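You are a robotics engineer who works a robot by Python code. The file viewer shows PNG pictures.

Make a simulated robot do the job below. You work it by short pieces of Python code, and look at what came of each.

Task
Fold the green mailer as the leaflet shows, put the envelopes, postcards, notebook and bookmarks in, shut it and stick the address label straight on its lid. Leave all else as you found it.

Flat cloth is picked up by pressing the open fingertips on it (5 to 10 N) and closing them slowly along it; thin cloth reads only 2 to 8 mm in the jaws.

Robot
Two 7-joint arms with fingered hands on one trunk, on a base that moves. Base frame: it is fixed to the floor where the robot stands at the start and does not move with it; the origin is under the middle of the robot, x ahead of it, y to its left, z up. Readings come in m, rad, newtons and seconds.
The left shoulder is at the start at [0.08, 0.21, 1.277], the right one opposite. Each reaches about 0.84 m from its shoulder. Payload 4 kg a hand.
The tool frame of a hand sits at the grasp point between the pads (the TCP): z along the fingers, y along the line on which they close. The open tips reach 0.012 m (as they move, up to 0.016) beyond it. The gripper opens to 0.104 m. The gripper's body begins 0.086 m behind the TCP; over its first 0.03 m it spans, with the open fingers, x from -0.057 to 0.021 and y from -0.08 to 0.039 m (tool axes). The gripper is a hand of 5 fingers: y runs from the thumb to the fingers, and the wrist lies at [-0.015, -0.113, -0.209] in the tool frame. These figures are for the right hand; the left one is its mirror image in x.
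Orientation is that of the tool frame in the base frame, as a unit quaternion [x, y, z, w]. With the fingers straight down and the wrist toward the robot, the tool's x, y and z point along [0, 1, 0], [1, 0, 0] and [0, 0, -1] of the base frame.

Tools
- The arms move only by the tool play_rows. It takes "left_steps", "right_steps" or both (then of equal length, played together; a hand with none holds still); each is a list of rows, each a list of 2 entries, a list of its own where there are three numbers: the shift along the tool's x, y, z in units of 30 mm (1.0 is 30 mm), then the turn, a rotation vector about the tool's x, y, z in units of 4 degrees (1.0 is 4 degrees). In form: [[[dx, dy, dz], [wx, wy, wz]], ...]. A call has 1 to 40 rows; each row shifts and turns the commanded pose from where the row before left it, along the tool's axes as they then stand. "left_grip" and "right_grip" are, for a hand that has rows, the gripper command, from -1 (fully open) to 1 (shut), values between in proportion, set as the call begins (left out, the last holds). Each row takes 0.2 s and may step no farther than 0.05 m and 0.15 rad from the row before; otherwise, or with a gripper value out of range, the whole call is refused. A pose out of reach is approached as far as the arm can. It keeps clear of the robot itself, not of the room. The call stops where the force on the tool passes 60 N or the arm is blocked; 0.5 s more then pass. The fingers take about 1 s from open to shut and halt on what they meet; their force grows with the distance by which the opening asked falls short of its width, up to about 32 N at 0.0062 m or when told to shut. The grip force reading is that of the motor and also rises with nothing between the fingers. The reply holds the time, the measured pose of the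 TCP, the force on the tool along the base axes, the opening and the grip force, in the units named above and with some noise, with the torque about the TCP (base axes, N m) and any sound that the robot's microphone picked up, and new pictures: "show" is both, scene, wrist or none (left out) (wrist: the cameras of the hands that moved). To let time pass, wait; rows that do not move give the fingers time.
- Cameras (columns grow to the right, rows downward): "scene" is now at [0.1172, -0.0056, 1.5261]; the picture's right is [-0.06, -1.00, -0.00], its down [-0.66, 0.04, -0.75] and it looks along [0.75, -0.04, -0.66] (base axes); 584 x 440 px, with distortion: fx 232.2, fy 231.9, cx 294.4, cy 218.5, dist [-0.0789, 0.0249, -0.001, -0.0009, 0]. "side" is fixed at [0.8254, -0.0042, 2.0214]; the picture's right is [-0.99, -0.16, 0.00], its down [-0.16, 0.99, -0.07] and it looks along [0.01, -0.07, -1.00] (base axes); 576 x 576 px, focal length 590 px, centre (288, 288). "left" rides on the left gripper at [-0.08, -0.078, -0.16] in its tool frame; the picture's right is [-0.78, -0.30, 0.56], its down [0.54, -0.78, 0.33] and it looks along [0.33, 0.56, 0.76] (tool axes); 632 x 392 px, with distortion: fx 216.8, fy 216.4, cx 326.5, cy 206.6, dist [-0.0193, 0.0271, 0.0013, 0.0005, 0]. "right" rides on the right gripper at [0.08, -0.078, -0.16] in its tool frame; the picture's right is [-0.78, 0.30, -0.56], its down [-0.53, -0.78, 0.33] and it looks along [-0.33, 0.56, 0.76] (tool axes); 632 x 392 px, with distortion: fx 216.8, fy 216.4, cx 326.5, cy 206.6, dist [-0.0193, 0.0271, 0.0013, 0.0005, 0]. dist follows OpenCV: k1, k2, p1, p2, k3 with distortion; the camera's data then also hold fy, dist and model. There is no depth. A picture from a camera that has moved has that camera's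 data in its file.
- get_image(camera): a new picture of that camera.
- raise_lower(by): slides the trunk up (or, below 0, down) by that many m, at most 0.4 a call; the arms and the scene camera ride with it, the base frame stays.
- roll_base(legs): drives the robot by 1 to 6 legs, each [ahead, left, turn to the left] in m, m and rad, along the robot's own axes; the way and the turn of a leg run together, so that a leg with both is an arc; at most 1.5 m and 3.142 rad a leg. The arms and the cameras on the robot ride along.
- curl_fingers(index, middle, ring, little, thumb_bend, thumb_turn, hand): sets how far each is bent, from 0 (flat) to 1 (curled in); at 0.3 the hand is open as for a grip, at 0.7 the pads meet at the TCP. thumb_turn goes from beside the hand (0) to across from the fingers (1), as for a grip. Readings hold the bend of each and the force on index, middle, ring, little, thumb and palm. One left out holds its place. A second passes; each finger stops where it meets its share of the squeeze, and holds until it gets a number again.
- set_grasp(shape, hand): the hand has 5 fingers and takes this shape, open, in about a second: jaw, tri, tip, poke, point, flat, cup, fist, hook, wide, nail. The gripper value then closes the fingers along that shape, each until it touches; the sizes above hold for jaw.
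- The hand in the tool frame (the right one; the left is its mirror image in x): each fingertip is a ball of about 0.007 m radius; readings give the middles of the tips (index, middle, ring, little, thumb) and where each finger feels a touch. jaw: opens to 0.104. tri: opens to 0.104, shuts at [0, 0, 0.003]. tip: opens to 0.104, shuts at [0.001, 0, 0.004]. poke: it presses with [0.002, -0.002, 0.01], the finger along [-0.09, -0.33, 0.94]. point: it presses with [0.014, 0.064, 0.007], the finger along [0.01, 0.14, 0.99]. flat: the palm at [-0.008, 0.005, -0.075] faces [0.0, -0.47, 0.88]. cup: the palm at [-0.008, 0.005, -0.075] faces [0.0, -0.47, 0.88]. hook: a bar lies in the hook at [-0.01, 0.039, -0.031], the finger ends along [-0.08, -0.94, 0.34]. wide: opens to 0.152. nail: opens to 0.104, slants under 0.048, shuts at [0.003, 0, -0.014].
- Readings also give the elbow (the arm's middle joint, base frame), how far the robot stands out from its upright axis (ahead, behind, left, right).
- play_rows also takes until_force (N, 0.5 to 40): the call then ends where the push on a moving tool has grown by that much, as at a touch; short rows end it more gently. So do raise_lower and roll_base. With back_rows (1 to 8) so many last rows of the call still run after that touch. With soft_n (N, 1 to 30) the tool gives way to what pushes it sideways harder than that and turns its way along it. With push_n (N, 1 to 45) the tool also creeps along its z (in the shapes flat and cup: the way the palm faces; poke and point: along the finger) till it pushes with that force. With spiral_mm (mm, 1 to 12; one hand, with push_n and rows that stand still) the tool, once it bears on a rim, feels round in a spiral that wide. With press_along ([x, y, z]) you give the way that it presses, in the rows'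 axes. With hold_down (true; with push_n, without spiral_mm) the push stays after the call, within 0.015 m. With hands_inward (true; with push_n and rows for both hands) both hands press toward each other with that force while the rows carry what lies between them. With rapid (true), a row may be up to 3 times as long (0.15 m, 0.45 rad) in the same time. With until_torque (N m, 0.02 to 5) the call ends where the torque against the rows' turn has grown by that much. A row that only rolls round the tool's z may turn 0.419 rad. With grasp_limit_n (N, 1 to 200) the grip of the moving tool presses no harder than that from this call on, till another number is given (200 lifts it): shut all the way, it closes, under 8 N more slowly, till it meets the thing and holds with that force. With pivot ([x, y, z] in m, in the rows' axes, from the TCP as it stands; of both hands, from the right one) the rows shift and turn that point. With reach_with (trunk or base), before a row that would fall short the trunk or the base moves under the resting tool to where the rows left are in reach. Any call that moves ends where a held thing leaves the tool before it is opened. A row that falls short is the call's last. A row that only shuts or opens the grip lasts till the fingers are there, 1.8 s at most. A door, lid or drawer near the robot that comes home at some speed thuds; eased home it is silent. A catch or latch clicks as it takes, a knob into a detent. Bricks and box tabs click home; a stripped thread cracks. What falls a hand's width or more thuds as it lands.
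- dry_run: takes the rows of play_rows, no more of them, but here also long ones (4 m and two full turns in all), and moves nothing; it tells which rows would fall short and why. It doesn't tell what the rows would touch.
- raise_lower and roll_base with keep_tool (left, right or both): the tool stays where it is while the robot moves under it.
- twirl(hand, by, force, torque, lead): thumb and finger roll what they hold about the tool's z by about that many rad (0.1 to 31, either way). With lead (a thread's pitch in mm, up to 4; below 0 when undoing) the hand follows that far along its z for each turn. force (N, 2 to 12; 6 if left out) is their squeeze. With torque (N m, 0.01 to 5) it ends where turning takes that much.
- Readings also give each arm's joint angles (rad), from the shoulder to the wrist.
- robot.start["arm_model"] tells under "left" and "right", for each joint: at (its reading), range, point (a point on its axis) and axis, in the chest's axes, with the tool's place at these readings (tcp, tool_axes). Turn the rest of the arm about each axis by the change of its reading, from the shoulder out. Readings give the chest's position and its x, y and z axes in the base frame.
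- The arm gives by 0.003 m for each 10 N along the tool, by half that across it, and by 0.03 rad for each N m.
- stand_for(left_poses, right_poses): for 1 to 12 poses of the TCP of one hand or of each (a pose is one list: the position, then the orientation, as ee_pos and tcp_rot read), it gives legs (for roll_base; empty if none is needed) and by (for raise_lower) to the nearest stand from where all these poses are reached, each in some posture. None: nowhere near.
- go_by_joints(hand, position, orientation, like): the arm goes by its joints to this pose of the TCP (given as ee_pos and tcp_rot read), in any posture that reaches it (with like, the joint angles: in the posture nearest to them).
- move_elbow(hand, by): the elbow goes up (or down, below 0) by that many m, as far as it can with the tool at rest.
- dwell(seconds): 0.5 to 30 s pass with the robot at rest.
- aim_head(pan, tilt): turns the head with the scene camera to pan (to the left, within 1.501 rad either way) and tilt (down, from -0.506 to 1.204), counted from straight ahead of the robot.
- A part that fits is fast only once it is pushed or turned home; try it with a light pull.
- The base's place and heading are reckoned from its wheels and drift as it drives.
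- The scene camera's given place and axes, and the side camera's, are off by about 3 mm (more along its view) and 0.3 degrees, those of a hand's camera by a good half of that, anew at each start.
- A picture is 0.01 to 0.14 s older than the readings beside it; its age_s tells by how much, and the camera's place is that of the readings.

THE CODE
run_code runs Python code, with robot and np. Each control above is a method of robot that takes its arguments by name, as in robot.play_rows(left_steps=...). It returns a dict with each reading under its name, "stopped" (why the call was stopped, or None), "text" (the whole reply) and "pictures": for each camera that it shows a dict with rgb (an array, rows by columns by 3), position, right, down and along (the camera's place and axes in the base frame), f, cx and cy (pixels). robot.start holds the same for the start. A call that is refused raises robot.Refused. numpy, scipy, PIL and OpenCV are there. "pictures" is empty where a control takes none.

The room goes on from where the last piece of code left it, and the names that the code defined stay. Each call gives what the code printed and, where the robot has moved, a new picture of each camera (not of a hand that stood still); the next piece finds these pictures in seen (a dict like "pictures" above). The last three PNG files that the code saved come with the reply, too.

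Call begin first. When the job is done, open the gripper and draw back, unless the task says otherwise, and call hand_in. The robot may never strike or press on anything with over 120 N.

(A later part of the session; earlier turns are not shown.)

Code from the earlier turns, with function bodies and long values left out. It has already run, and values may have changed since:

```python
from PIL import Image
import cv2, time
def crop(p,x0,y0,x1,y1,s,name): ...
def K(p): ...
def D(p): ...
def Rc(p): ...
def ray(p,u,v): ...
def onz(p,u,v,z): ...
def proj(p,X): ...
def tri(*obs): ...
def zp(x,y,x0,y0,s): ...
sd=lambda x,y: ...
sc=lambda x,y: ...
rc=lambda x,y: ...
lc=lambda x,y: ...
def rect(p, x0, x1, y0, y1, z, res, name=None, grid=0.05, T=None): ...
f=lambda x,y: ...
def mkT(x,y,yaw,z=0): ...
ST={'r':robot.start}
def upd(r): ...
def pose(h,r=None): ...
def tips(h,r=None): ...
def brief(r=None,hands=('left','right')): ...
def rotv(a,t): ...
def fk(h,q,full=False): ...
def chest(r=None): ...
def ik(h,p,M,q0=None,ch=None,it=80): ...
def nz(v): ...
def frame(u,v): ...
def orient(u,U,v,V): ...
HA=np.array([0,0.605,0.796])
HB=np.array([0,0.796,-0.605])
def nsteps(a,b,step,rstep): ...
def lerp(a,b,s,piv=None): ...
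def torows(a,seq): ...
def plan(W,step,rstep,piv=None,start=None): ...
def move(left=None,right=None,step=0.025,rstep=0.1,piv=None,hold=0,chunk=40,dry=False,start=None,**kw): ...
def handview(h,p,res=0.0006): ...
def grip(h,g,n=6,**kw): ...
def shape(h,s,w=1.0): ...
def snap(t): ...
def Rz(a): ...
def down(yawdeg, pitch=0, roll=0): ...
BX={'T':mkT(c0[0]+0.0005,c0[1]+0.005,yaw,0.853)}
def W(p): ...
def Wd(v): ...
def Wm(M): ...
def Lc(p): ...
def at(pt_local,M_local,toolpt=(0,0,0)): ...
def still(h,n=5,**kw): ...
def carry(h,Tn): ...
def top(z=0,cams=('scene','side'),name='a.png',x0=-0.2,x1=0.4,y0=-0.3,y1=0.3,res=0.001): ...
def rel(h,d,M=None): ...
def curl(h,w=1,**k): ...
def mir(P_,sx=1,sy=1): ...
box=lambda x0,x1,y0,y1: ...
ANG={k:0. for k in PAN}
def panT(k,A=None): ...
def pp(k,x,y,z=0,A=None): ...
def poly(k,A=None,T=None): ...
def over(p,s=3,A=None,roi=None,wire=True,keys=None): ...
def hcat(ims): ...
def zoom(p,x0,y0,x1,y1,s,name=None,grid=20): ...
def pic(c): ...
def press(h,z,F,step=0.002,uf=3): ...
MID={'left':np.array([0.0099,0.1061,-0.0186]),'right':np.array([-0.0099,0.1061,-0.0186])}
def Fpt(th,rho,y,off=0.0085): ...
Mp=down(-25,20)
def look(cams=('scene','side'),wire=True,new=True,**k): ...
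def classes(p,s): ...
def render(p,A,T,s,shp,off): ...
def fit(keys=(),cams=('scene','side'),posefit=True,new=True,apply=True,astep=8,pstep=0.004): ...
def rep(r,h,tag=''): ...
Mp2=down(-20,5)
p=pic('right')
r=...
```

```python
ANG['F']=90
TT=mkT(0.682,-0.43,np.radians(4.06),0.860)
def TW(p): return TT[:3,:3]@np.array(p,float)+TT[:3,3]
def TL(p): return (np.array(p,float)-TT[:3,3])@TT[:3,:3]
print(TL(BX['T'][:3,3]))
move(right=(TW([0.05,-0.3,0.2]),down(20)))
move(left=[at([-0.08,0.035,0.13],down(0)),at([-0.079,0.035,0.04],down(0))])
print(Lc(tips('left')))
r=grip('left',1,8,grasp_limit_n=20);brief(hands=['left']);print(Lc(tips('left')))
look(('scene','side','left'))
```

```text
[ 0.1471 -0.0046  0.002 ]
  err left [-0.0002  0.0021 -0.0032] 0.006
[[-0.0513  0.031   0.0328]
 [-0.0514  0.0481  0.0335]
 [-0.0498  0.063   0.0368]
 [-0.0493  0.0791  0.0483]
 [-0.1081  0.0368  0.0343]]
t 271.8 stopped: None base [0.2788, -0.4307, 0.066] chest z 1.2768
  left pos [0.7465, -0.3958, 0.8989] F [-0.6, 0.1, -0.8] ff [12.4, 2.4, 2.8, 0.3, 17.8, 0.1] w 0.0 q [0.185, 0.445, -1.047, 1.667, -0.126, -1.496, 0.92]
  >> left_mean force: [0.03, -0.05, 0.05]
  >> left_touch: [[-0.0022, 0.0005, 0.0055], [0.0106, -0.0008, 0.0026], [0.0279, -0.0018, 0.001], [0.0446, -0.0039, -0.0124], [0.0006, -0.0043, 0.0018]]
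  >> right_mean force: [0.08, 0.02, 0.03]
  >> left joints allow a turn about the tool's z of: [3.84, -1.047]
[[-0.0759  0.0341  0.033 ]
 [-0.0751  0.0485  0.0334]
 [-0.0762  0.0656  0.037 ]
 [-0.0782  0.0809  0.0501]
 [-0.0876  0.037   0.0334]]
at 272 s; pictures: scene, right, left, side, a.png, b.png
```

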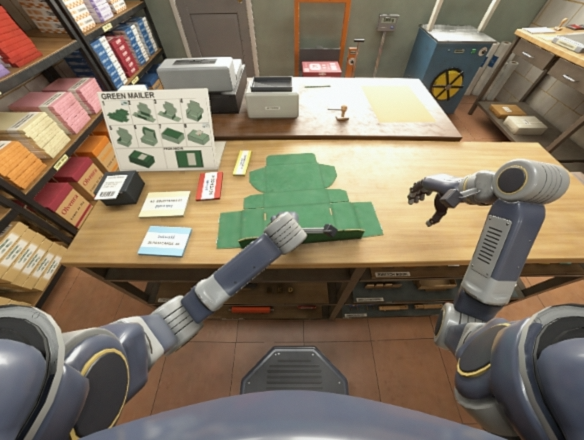

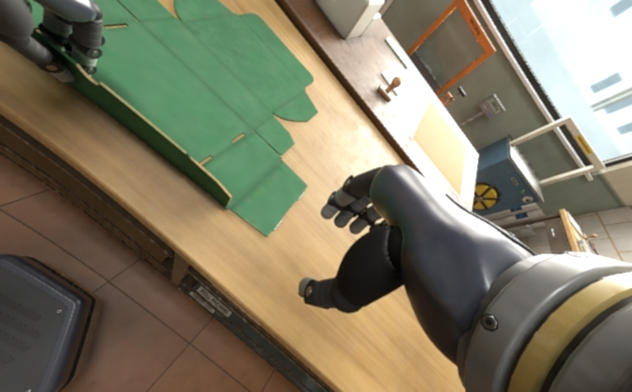

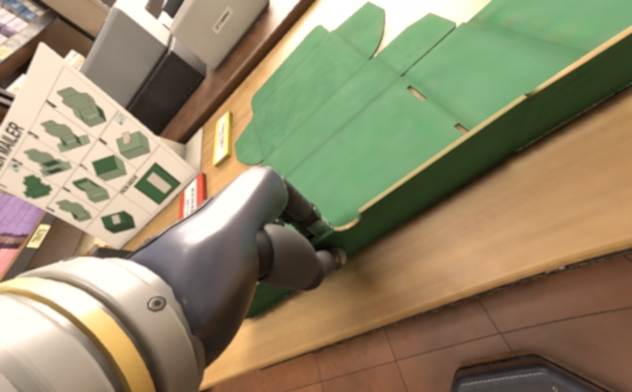

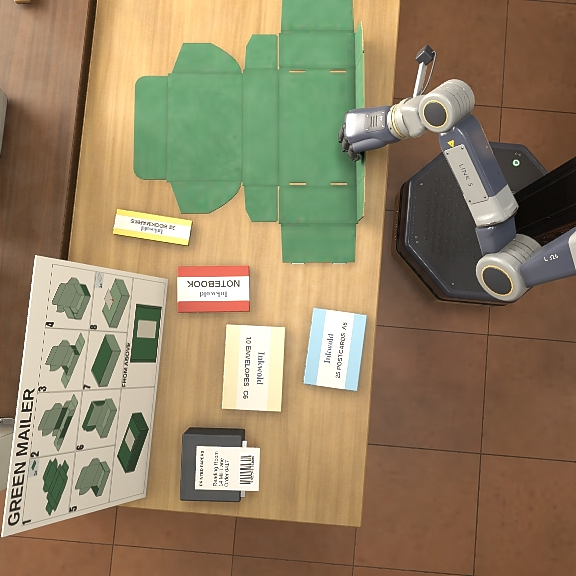

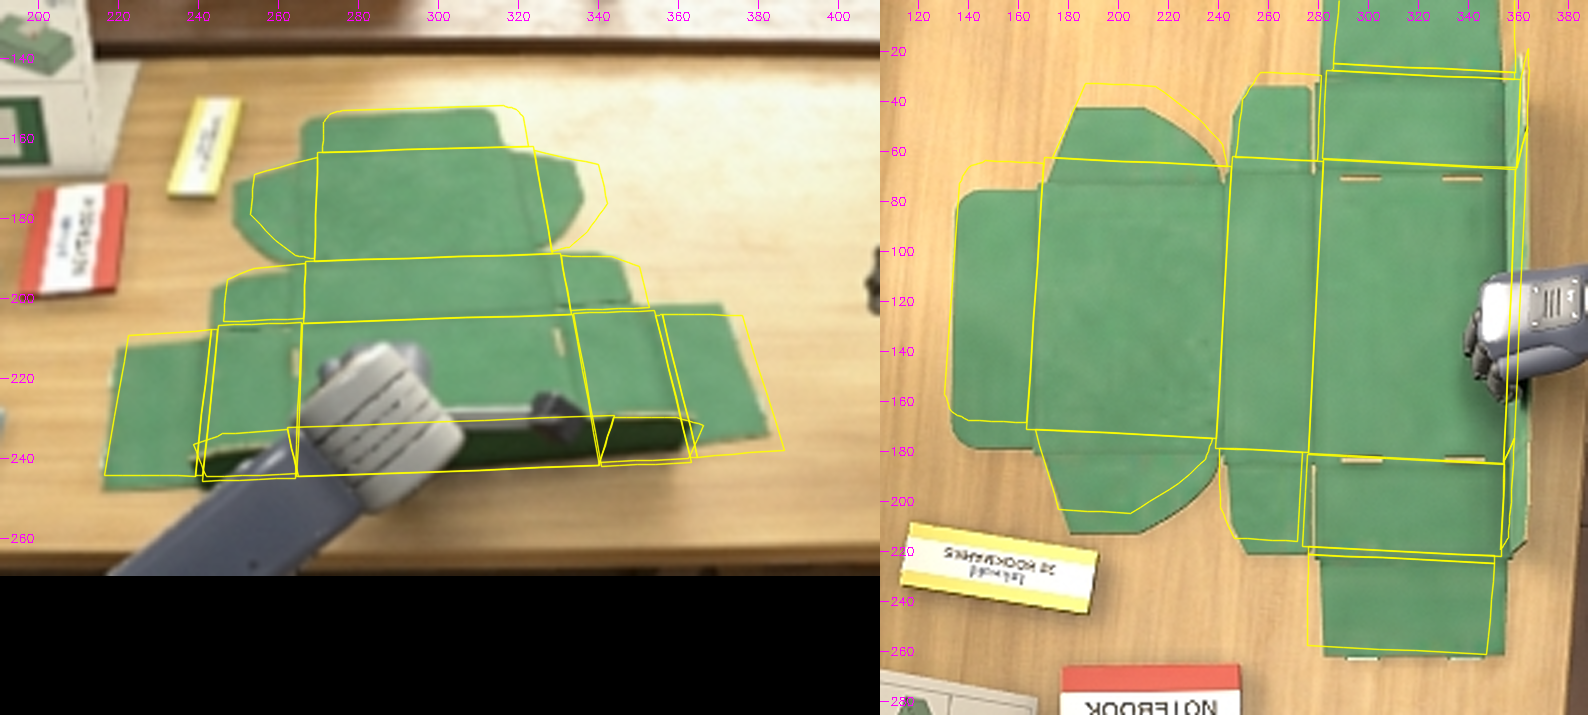

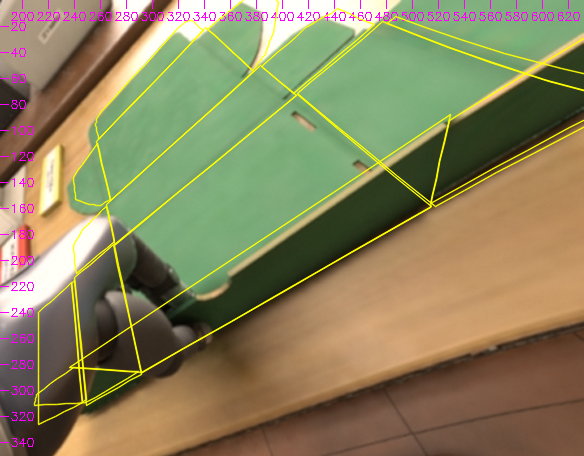

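```python
fit([],new=False)
def byaw(): return np.degrees(np.arctan2(BX['T'][1,0],BX['T'][0,0]))
def drag(h,X,Y,yawdeg,dz=0.0,step=0.008,n=4,**kw):
    c1=TW([X,Y,0]);c0_=BX['T'][:3,3].copy();y0=byaw();ws=[]
    for s in np.linspace(0,1,n+1)[1:]:
        c=c0_+(c1-c0_)*s;Tn=mkT(c[0],c[1],np.radians(y0+(yawdeg-y0)*s),0.862);p,M=carry(h,Tn);ws.append((p+[0,0,dz],M))
    r=move(**{h:ws},step=step,rstep=0.04,**kw);BX['T']=Tn;return r
drag('left',0.105,-0.01,0,dz=0.002,n=2)
r=drag('left',0.10,-0.01,-45);brief(hands=['left'])
fit([],pstep=0.008);look();print(TL(BX['T'][:3,3]))
```

```text
fit d [-0.0018  0.0062] yaw 9.08 {} cost 14269
t 277.8 stopped: None base [0.2788, -0.4307, 0.066] chest z 1.2764
  left pos [0.7544, -0.3558, 0.9043] F [0.1, 0.4, -0.4] ff [16.1, 0.9, 2.1, 0.1, 19.0, 0.0] w 0.0 q [0.607, 0.517, -1.091, 1.637, 0.679, -1.25, -0.335]
  >> left_touch: [[-0.0071, 0.002, 0.0053], [0.0102, -0.0013, 0.0048], [0.0256, -0.0051, -0.0001], -, [0.0015, -0.0033, 0.0032]]
  >> left joints allow a turn about the tool's z of: [2.793, -1.92]
fit d [0.0057 0.0085] yaw -35.83 {} cost 20898
[ 0.1101 -0.0087  0.002 ]
at 278 s; pictures: scene, left, side, a.png
```

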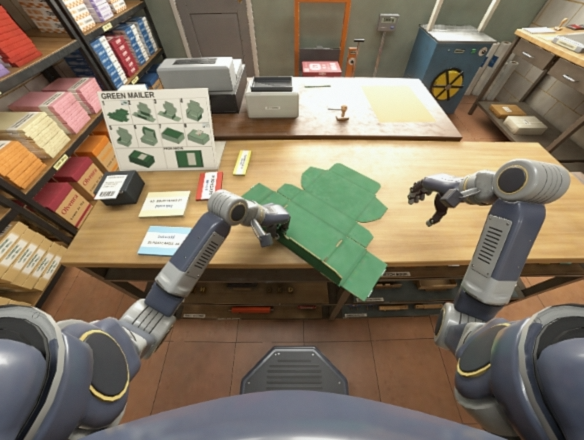

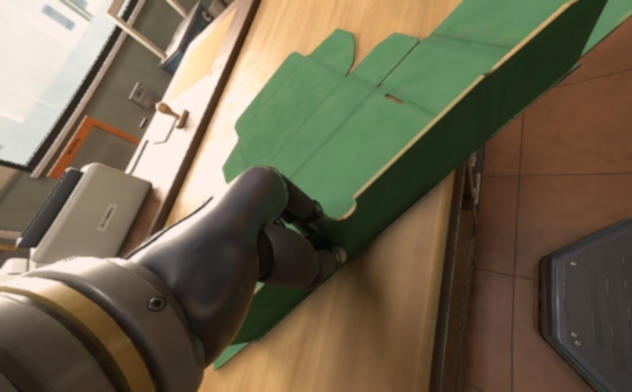

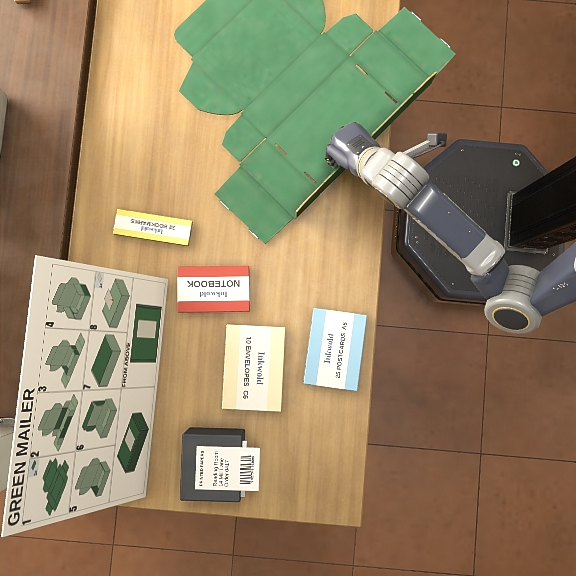

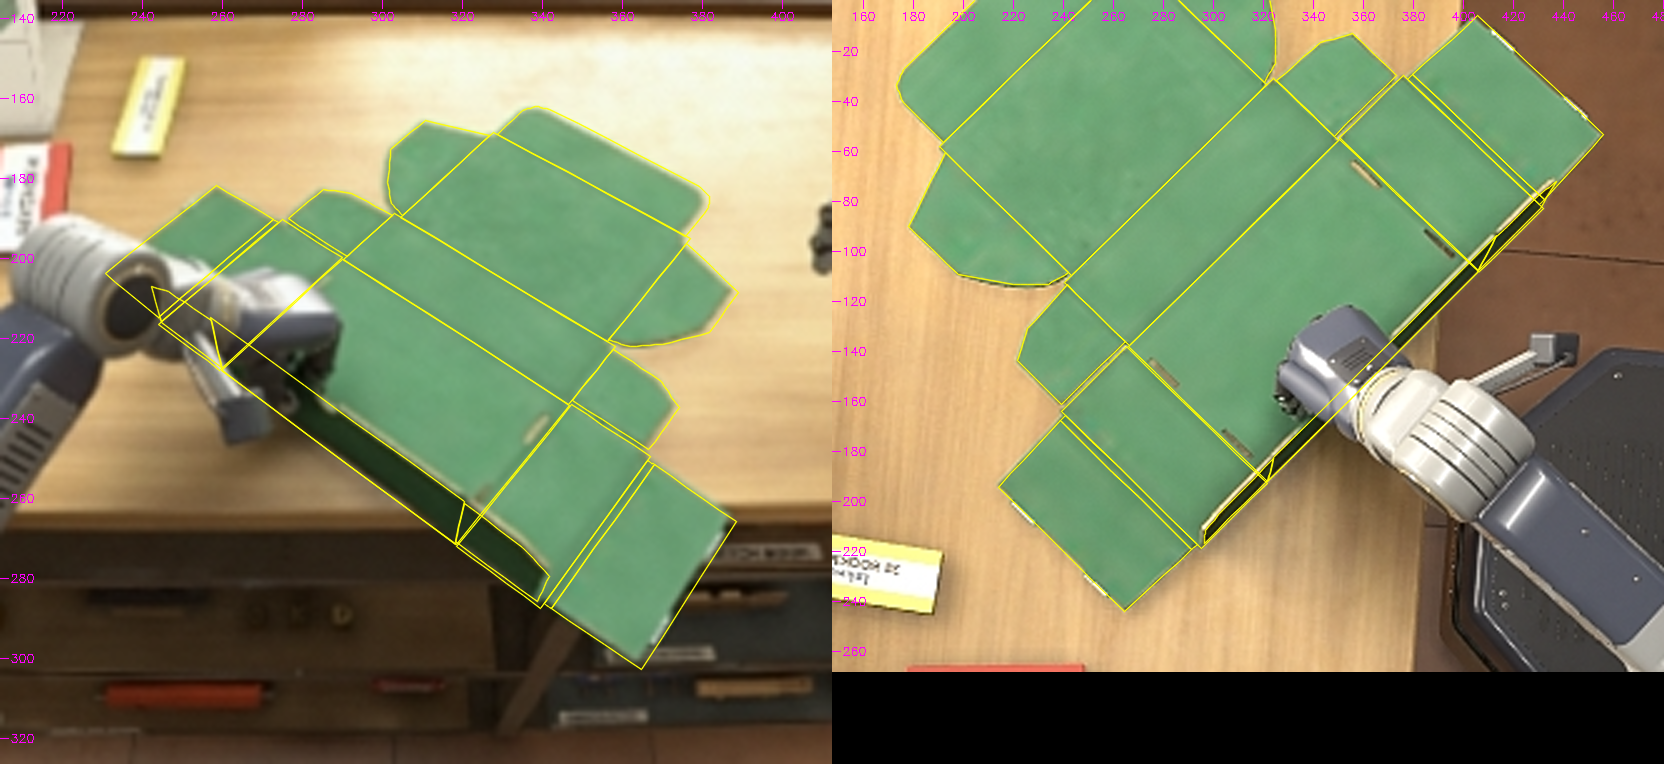

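```python
r=drag('left',0.095,0.0,-75)
r=drag('left',0.088,0.04,-87,n=2);brief(hands=['left'])
fit([],pstep=0.008);look();print(TL(BX['T'][:3,3]))
```

```text
t 283.8 stopped: None base [0.2788, -0.4307, 0.066] chest z 1.2759
  left pos [0.8011, -0.3062, 0.9031] F [0.9, 1.3, -1.1] ff [14.9, 0.8, 1.4, 0.0, 17.2, 0.0] w 0.0 q [0.408, 0.939, -0.995, 0.976, 1.384, -1.51, -1.443]
  >> left_touch: [[-0.0063, 0.0016, 0.0038], [0.0102, -0.0013, 0.0037], [0.0272, -0.0046, -0.0009], -, [0.0021, -0.0028, 0.0029]]
  >> left joints allow a turn about the tool's z of: [1.571, -3.142]
fit d [-0.0002 -0.003 ] yaw -89.58 {} cost 18302
[0.085  0.0402 0.002 ]
at 284 s; pictures: scene, left, side, a.png
```

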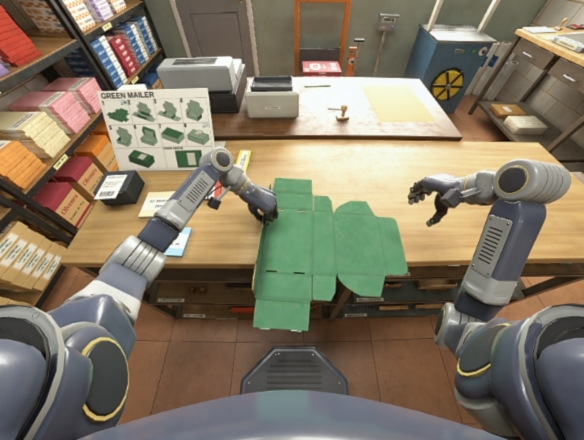

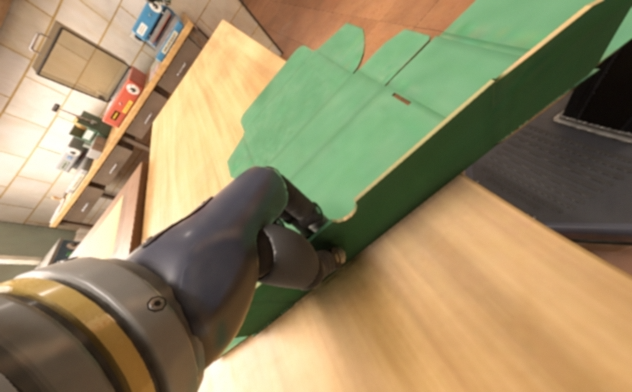

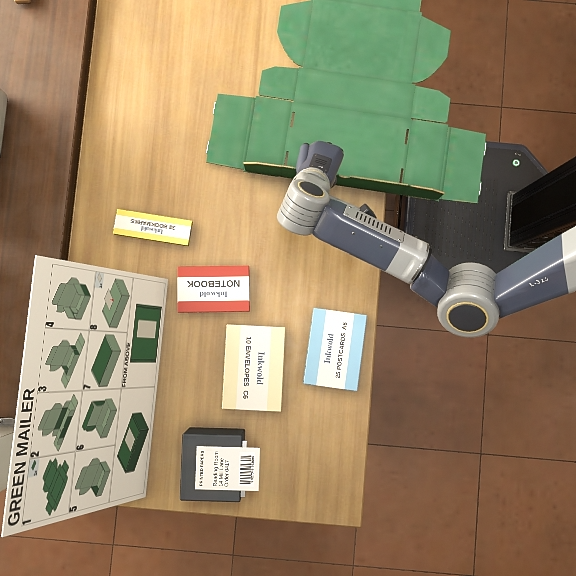

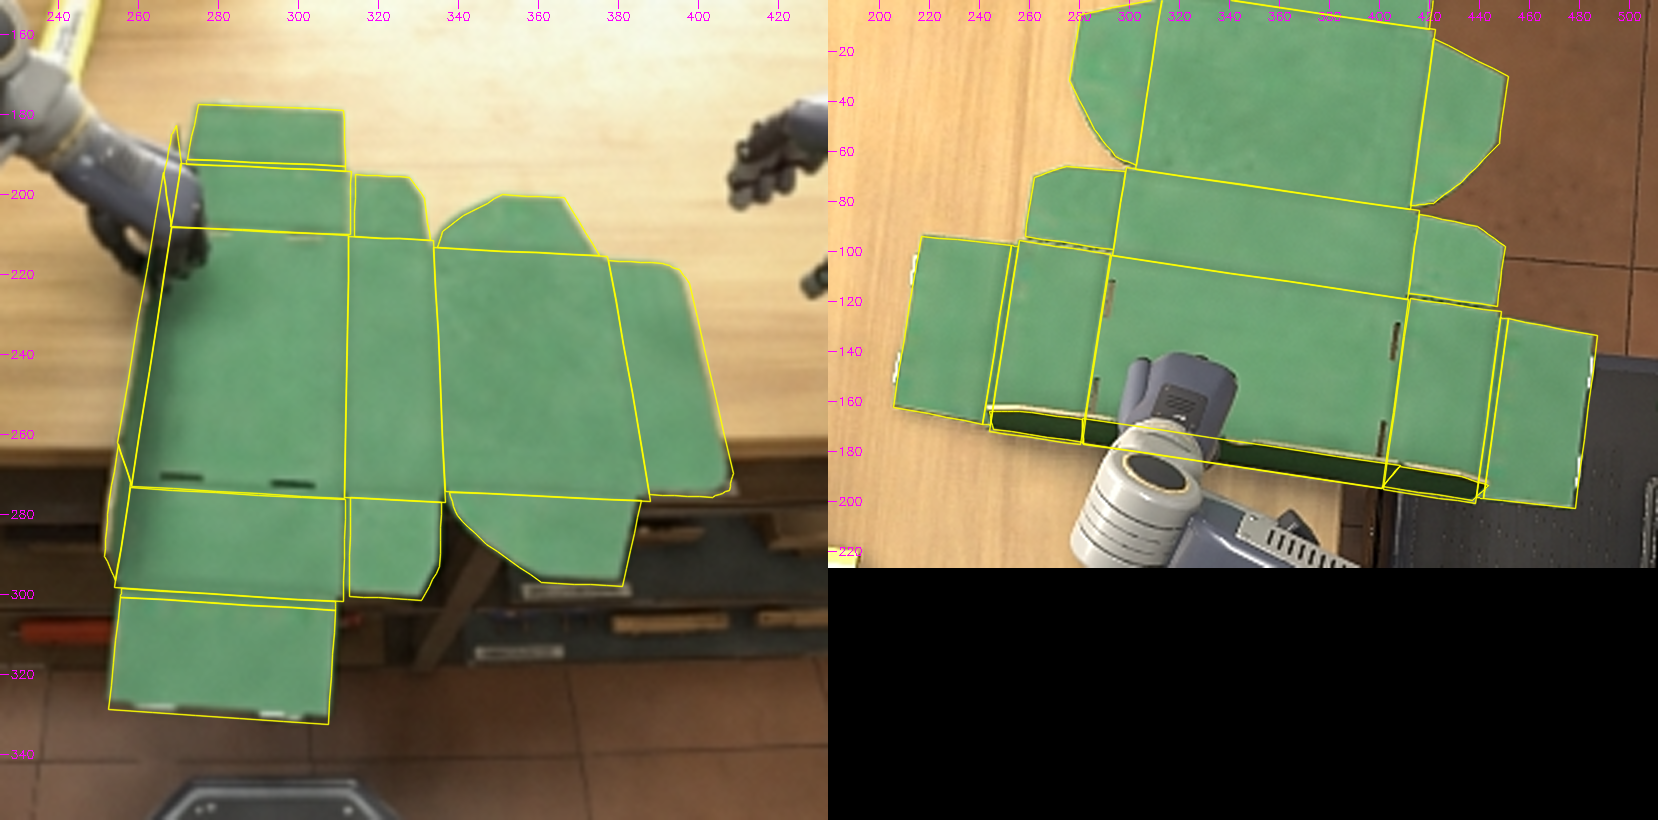

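```python
r=grip('left',0.35,5)
move(left=rel('left',[0,0,0.07]))
fit([])
move(left=[at([0.01,-0.02,0.11],down(10)),at([0.012,-0.02,0.024],down(10))])
r=press('left',0.005,18);brief(hands=['left']);print(Lc(tips('left')))
curl('right',w=1.5,index=0.42,middle=0.42,ring=0.42,little=0.3,thumb_bend=0.75,thumb_turn=0.05)
print(ST['r']['right_fingertips'])
RT=np.array(ST['r']['right_fingertips'])[1]
def Bpose(th,rho=0.064,y=-0.10,tilt=22,off=0.009):
    T=panT('B',{'B':th});t=np.radians(tilt)
    M=T[:3,:3]@orient(HA,[0,np.cos(t),np.sin(t)],HB,[0,0,-1])
    return at((T@[0.078+rho,y,-off,1])[:3],M,RT)
q=None
for th in (0,30,60,90,127):
    q,e,pts=ik('right',*Bpose(th),q0=q if q is not None else [0,-0.8,0,1.6,0,0,2.5]);print(th,q,round(e,4),TL(pts[3]),TL(pts[5]))
```

```text
fit d [-0.001  0.   ] yaw -89.86 {} cost 17917
STOP stopped in row 8 (left hand): the force on the tool changed by as much as was asked; the commanded pose now lies on the row's line, as far along as the tool got
  err left [-0.0017  0.0015  0.0081] 0.0
t 293.5 stopped: None base [0.2788, -0.4307, 0.066] chest z 1.277
  left pos [0.7433, -0.3982, 0.8734] F [-2.4, 0.2, 17.7] ff [5.0, 1.3, 0.0, 0.0, 11.3, 0.1] w 0.0329 q [0.463, 0.672, -1.131, 1.358, 1.096, -1.225, -0.894]
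  >> left_mean force: [-0.89, -0.28, 15.93]
  >> left_still pressing with: 18
  >> left_touch: [[-0.0097, 0.0212, 0.0113], [0.0076, 0.0202, 0.0108], -, -, [-0.005, -0.0195, 0.011]]
  >> right_mean force: [-0.03, 0.01, 0.04]
  >> left joints allow a turn about the tool's z of: [2.269, -2.793]
[[ 0.037  -0.0229  0.009 ]
 [ 0.0353 -0.0056  0.0093]
 [ 0.0349  0.0109  0.0115]
 [ 0.0329  0.0258  0.0238]
 [-0.0018 -0.0253  0.0107]]
[[0.0063, 0.0428, 0.0043], [-0.01, 0.0431, 0.0038], [-0.0281, 0.0443, 0.0], [-0.0444, 0.0572, -0.0186], [0.0835, 0.0189, -0.0515]]
0 [ 0.2046 -0.2467 -0.6565  0.7619  0.3941  1.5059  2.7642] 0.0003 [-0.4136 -0.1795  0.1299] [-0.2671 -0.0722 -0.1097]
30 [ 0.0427 -0.43   -0.2699  1.1013  0.0268  1.2238  2.4481] 0.0002 [-0.4671 -0.1845  0.1522] [-0.2703 -0.1199 -0.0657]
60 [ 0.01   -0.5868 -0.1702  1.4335 -0.2029  0.9043  2.1223] 0.0001 [-0.507  -0.1867  0.1779] [-0.2716 -0.1392 -0.0029]
90 [ 0.075  -0.701  -0.2393  1.7018 -0.4092  0.5587  1.7662] 0.0001 [-0.5326 -0.1741  0.2001] [-0.2706 -0.1249  0.061 ]
127 [ 0.3691 -0.8209 -0.5259  1.8521 -0.7092  0.2088  1.2347] 0.0001 [-0.5436 -0.1108  0.225 ] [-0.2666 -0.067   0.1165]
at 297 s; pictures: scene, right, left, side
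```

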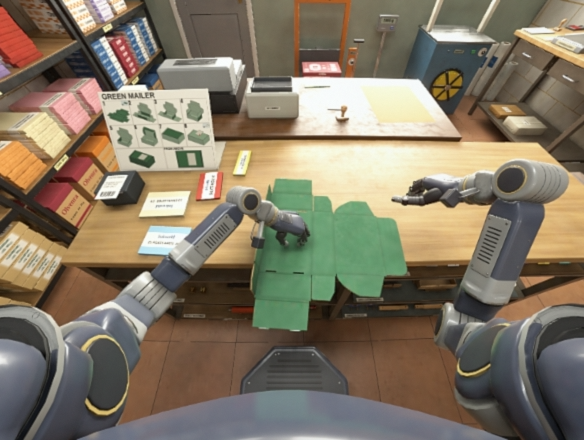

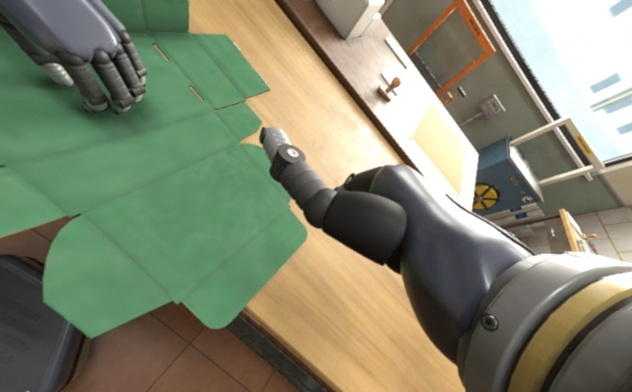

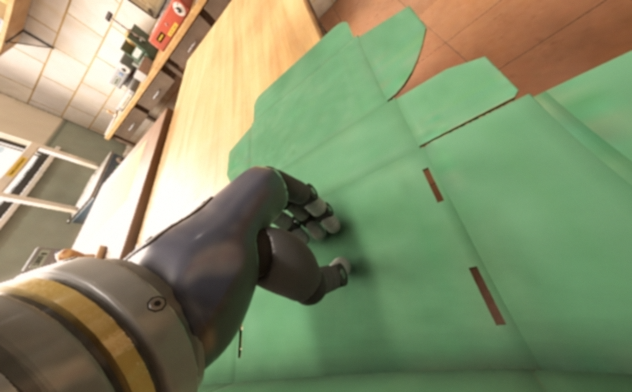

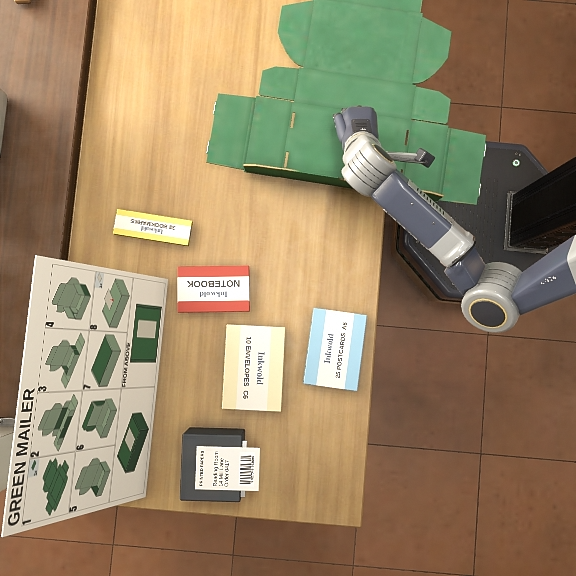

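```python
def atT(p,M,tp=(0,0,0)): return TW(p)-M@np.array(tp,float),M
M90=Bpose(90,tilt=10)[1];M0=Bpose(0,tilt=10)[1]
tipT=lambda P_: TL(P_[0]+P_[1]@RT)
print(tipT(Bpose(0)))
w=[atT([0.02,-0.42,0.16],M90,RT),atT([-0.06,-0.45,0.08],Bpose(40,tilt=10)[1],RT),atT([-0.06,-0.45,-0.04],M0,RT),atT([-0.05,-0.12,-0.04],M0,RT),Bpose(0,y=-0.105,off=0.03,tilt=15)]
move(right=w,dry=True)
r=move(right=w[:3]);brief()
print(TL(tips('right')))
```

```text
[-0.0244 -0.0936 -0.007 ]
every row is in reach
right fingertips at the last pose, as now bent (base frame): [[0.66, -0.542, 0.833], [0.66, -0.525, 0.833], [0.658, -0.508, 0.829], [0.657, -0.492, 0.806], [0.608, -0.619, 0.804]]
t 304.6 stopped: None base [0.2788, -0.4307, 0.066] chest z 1.2782
  left pos [0.7433, -0.3983, 0.8735] F [-0.8, -1.9, 17.0] ff [8.5, 2.5, 0.0, 0.0, 6.2, 0.1] w 0.0327 q [0.463, 0.674, -1.131, 1.356, 1.098, -1.225, -0.897]
  right pos [0.62, -0.8926, 0.8476] F [0.6, 0.9, 0.4] ff [0.0, 0.0, 0.0, 0.0, 0.1, 0.1] w 0.0783 q [1.304, 0.141, 0.353, 0.616, 1.646, -1.676, 0.757]
  >> left_still pressing with: 18
  >> left_touch: [[-0.0098, 0.0212, 0.0103], [0.0069, 0.0207, 0.0111], -, -, [-0.0049, -0.0215, 0.0106]]
  >> right joints allow a turn about the tool's z of: [0.524, -1.222]
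[[-0.0608 -0.4656 -0.0384]
 [-0.0598 -0.4494 -0.0389]
 [-0.0603 -0.4312 -0.0425]
 [-0.0624 -0.4146 -0.0649]
 [-0.1192 -0.5361 -0.058 ]]
at 305 s; pictures: scene, right, side
```

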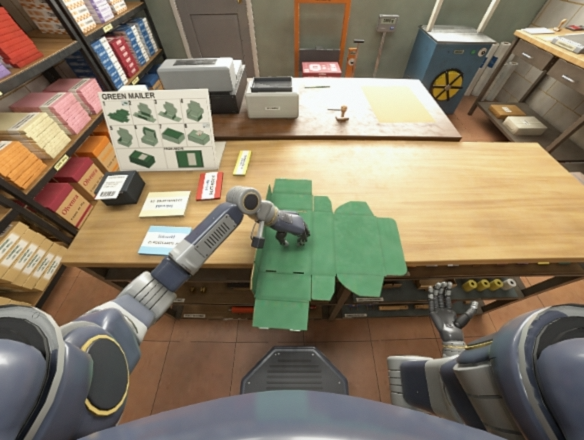

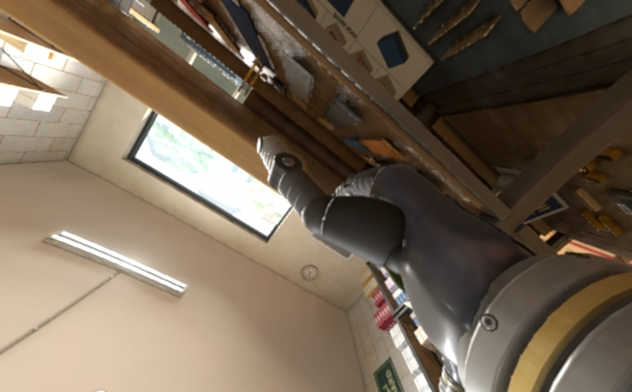

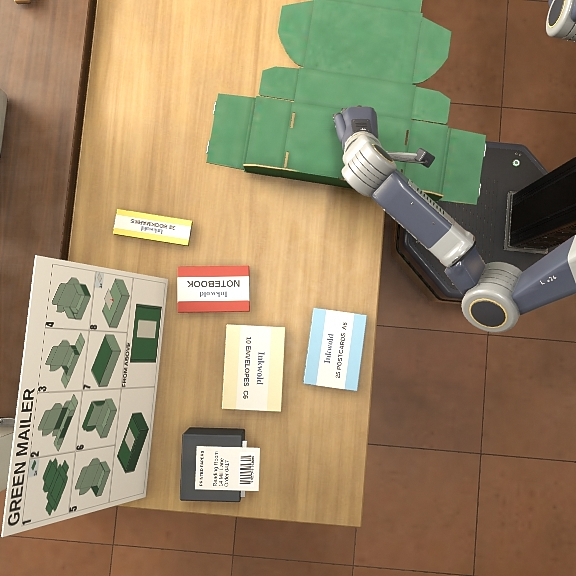

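```python
r=move(right=w[3:],step=0.015);brief(hands=['right']);print(TL(tips('right')),TL(r['right_elbow']))
for th,tilt in ((0,18),(12,20),(28,22),(45,22)):
    r=move(right=Bpose(th,tilt=tilt),step=0.004,rstep=0.06,until_force=10,hold=3,piv={'right':RT});rep(r,'right',th)
ANG['B']=42;fit(['B','lid']);look(('scene','side','left'))
```

```text
t 310.8 stopped: None base [0.2788, -0.4307, 0.066] chest z 1.2773
  right pos [0.6242, -0.5367, 0.8568] F [-0.9, 1.2, 1.0] ff [0.1, 0.0, 0.1, 0.0, 0.0, 0.0] w 0.0768 q [1.421, -0.609, -0.271, 0.834, 2.018, -1.595, 0.154]
  >> left_still pressing with: 18
  >> left_touch: [[-0.0101, 0.0207, 0.0112], [0.0063, 0.0205, 0.0106], -, -, [-0.0046, -0.0214, 0.0114]]
  >> right joints allow a turn about the tool's z of: [1.396, -0.873]
[[-0.0293 -0.1113 -0.0261]
 [-0.0282 -0.095  -0.0267]
 [-0.0283 -0.0769 -0.0304]
 [-0.0283 -0.0605 -0.053 ]
 [-0.0842 -0.1811 -0.0471]] [-0.3559 -0.0018  0.1831]
0 ff [0.0, 0.0, 0.0, 0.0, 0.0, 0.0] F [0.24, 0.23, 0.18] other [-0.61, -2.79, 17.25] []
12 ff [2.0, 0.4, 0.0, 0.1, 0.0, 0.0] F [-0.68, -1.16, -2.98] other [-0.72, -2.07, 17.27] []
28 ff [0.1, 4.1, 0.0, 0.0, 0.0, 0.0] F [-1.06, -0.91, -5.6] other [-0.51, -1.94, 17.25] []
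45 ff [0.0, 4.7, 0.0, 0.0, 0.1, 0.0] F [0.67, -3.74, -3.01] other [-0.85, -1.25, 17.77] []
fit d [-0.001   0.0015] yaw -90.15 {'B': 42.0, 'lid': 8.0} cost 17055
at 320 s; pictures: scene, right, side, a.png, b.png
```

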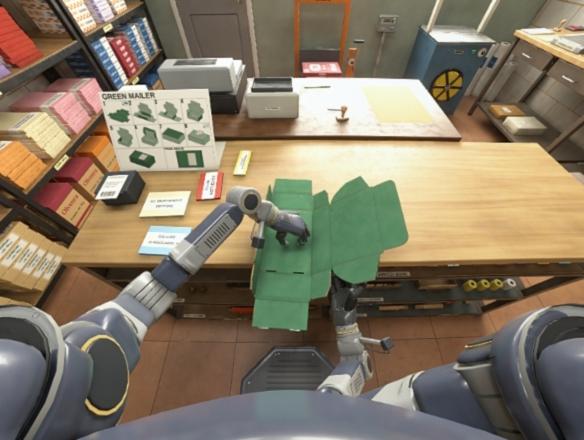

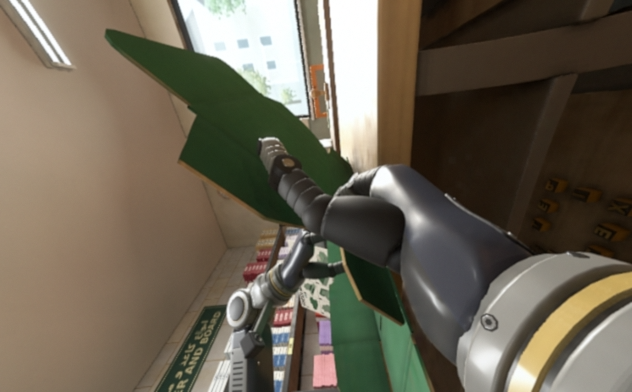

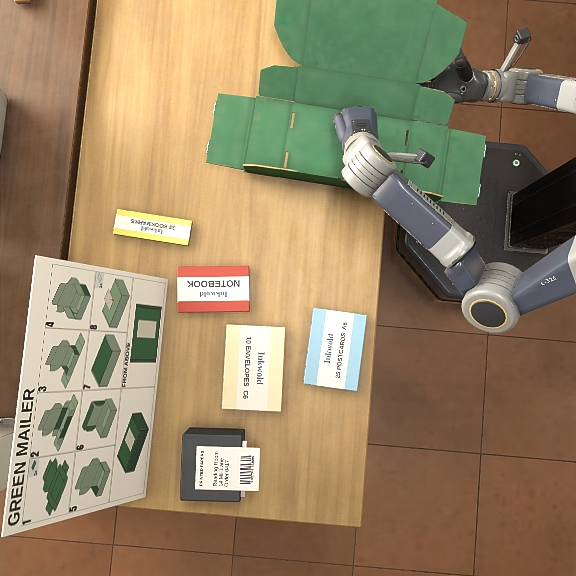

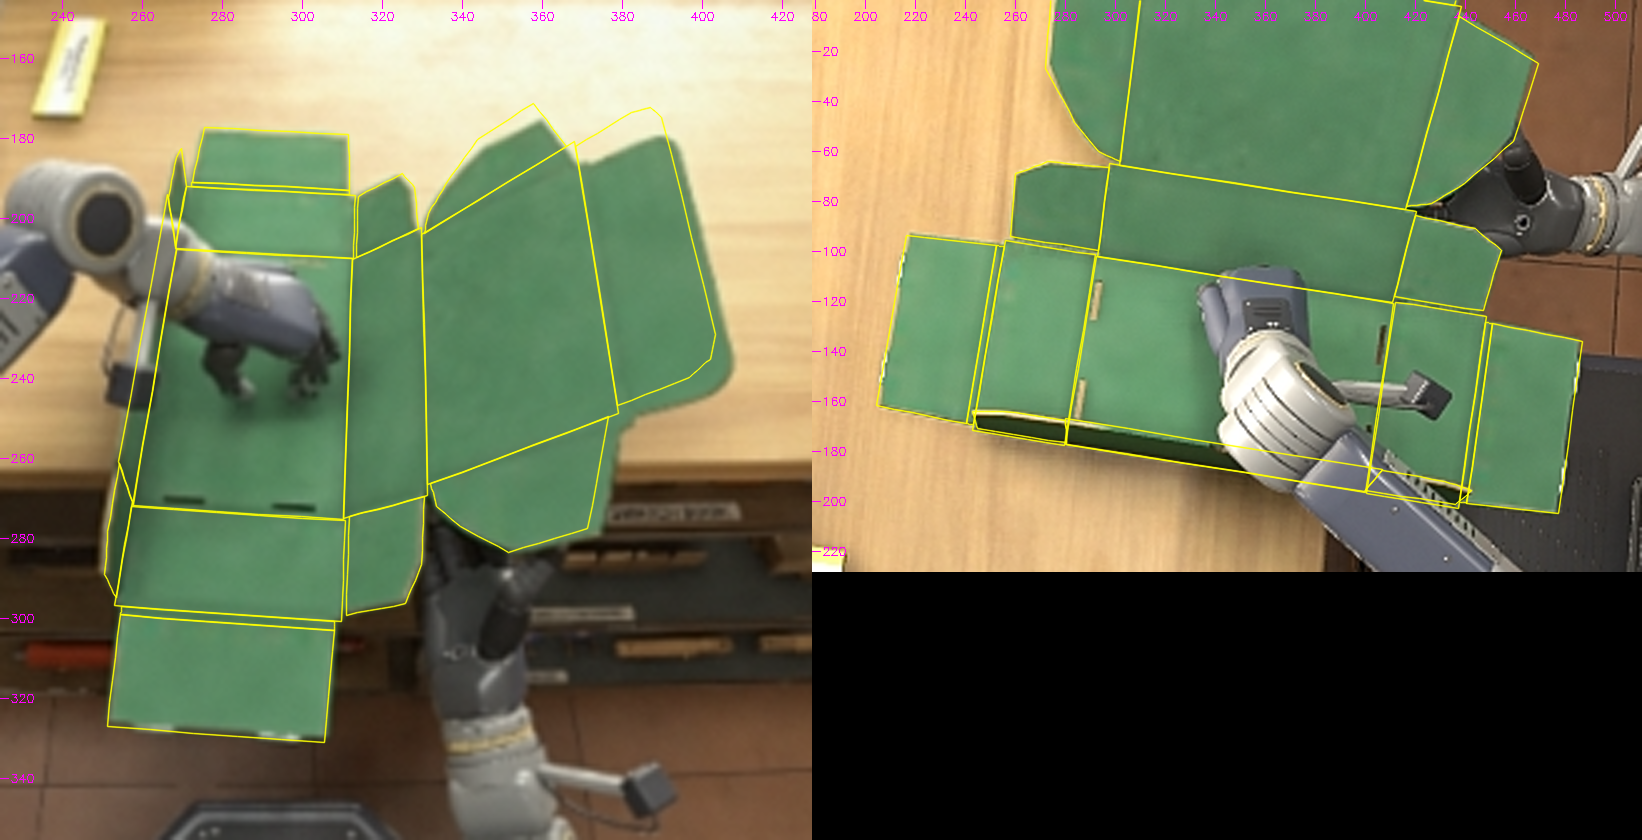

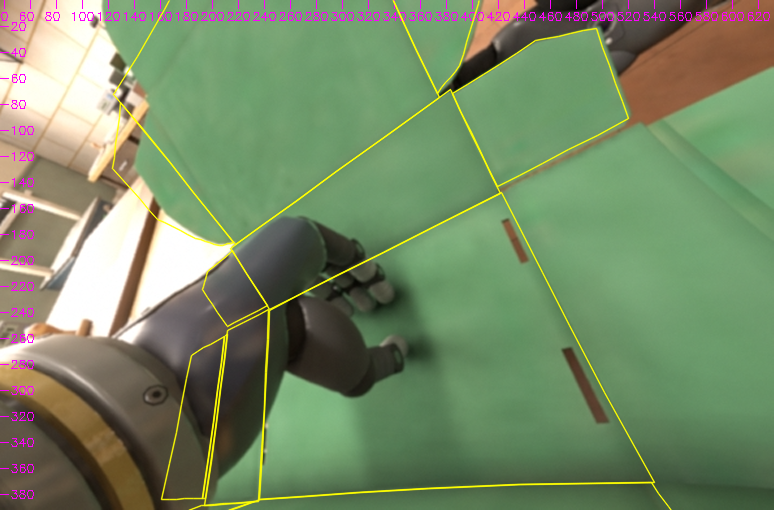

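```python
def classes(p,s):
    im=cv2.resize(p['rgb'],None,fx=s,fy=s,interpolation=cv2.INTER_LINEAR).astype(np.float32)
    Rr,G,B=im[...,0],im[...,1],im[...,2];t=Rr+G+B+20
    g=((G-Rr)/t>0.035)&((G-B)/t>0.02)
    bg=(((Rr-B)/t>0.05)|((Rr>235)&(G>230)))&((G-Rr)/t<=0.035)
    return g,bg
for th in (62,78,92):
    r=move(right=Bpose(th,y=-0.095),step=0.004,rstep=0.06,until_force=10,hold=3,piv={'right':RT});rep(r,'right',th)
brief()
ANG['B']=88;ANG['lid']=0;fit(['B','lid']);look(('scene','side','left'))
```

```text
62 ff [3.0, 0.5, 0.1, 0.0, 0.0, 0.0] F [-0.83, -3.55, -1.06] other [-0.29, -0.88, 17.36] []
78 ff [1.4, 1.2, 0.1, 0.0, 0.0, 0.1] F [-0.93, -3.25, -1.61] other [0.0, -1.08, 17.21] []
92 ff [0.6, 2.2, 0.0, 0.0, 0.0, 0.1] F [-0.01, -3.0, -0.04] other [-0.2, -1.16, 17.24] []
t 327.0 stopped: None base [0.2789, -0.4307, 0.066] chest z 1.2771
  left pos [0.7436, -0.3966, 0.8725] F [-0.4, -0.6, 17.7] ff [8.1, 2.5, 0.1, 0.0, 7.2, 0.0] w 0.0322 q [0.463, 0.674, -1.131, 1.356, 1.096, -1.225, -0.897]
  right pos [0.6314, -0.4468, 0.9364] F [0.9, -2.9, -0.2] ff [0.6, 2.2, 0.0, 0.0, 0.0, 0.1] w 0.0773 q [1.264, -0.963, -0.278, 1.712, 1.513, -1.297, -0.852]
  >> left_mean force: [-0.2, -1.16, 17.24]
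  >> left_still pressing with: 18
  >> left_touch: [[-0.0103, 0.0207, 0.0113], [0.0064, 0.0214, 0.0112], -, -, [-0.0039, -0.0211, 0.01]]
  >> right_mean force: [-0.01, -3.0, -0.04]
  >> right_touch: [[0.0045, 0.0389, 0.0094], [-0.0083, 0.0433, 0.0123], -, -, -]
  >> right joints allow a turn about the tool's z of: [0.0, -2.618]
fit d [ 0.001 -0.002] yaw -90.44 {'B': 92.0, 'lid': 0.0} cost 22121
at 327 s; pictures: scene, right, side, a.png, b.png
```

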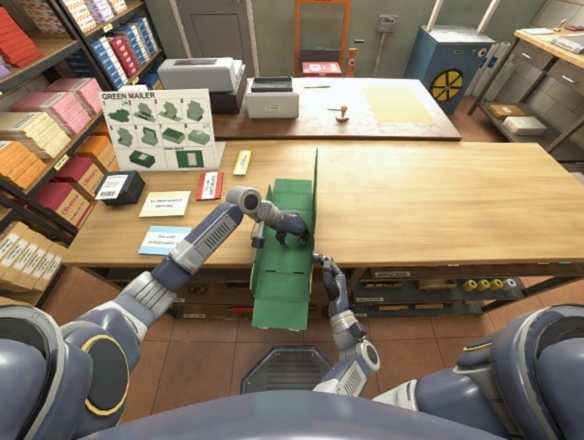

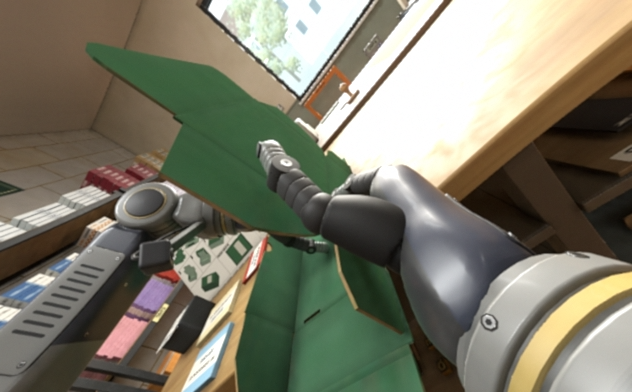

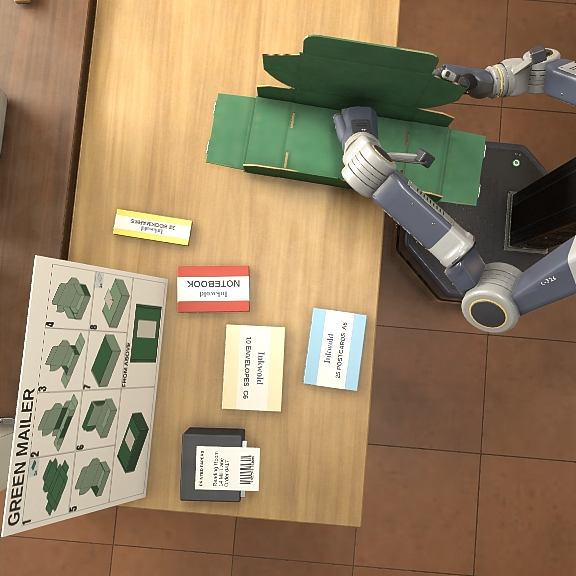

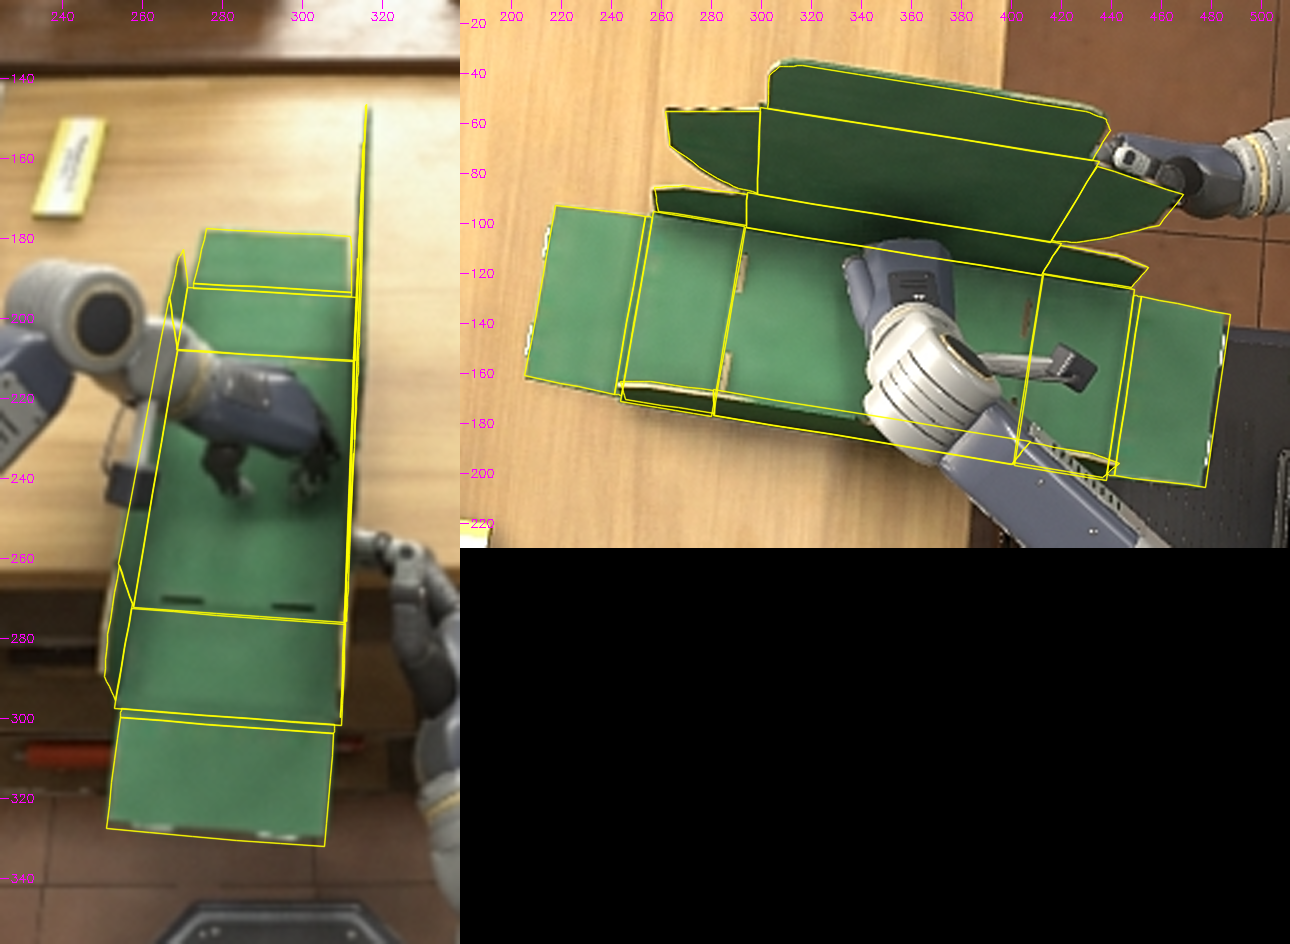

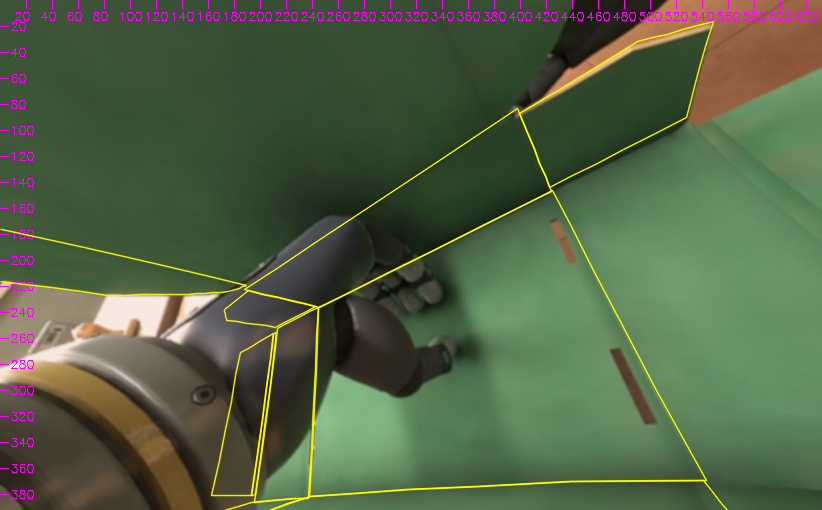

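```python
r=move(right=[Bpose(t,y=-0.095) for t in (78,62)],step=0.006,rstep=0.08,hold=3,piv={'right':RT});rep(r,'right',62)
move(left=rel('left',[0,0,0.11]))
move(left=at([-0.17,-0.03,0.12],down(15)))
shape('left','flat')
ANG['B']=60;fit(['B','lid']);look(('scene','side'))
```

```text
err right [ 0.001   0.0013 -0.0028] 0.007
62 ff [0.0, 0.5, 0.0, 0.0, 0.0, 0.0] F [-0.15, -0.63, -0.21] other [-0.34, -1.39, 17.45] []
  err left [-0.0002 -0.0022 -0.006 ] 0.012
  err left [ 0.0001  0.0035 -0.0013] 0.002
fit d [-0.0075  0.0029] yaw -92.73 {'B': 56.0, 'lid': 0.0} cost 15970
at 336 s; pictures: scene, right, left, side, a.png
```

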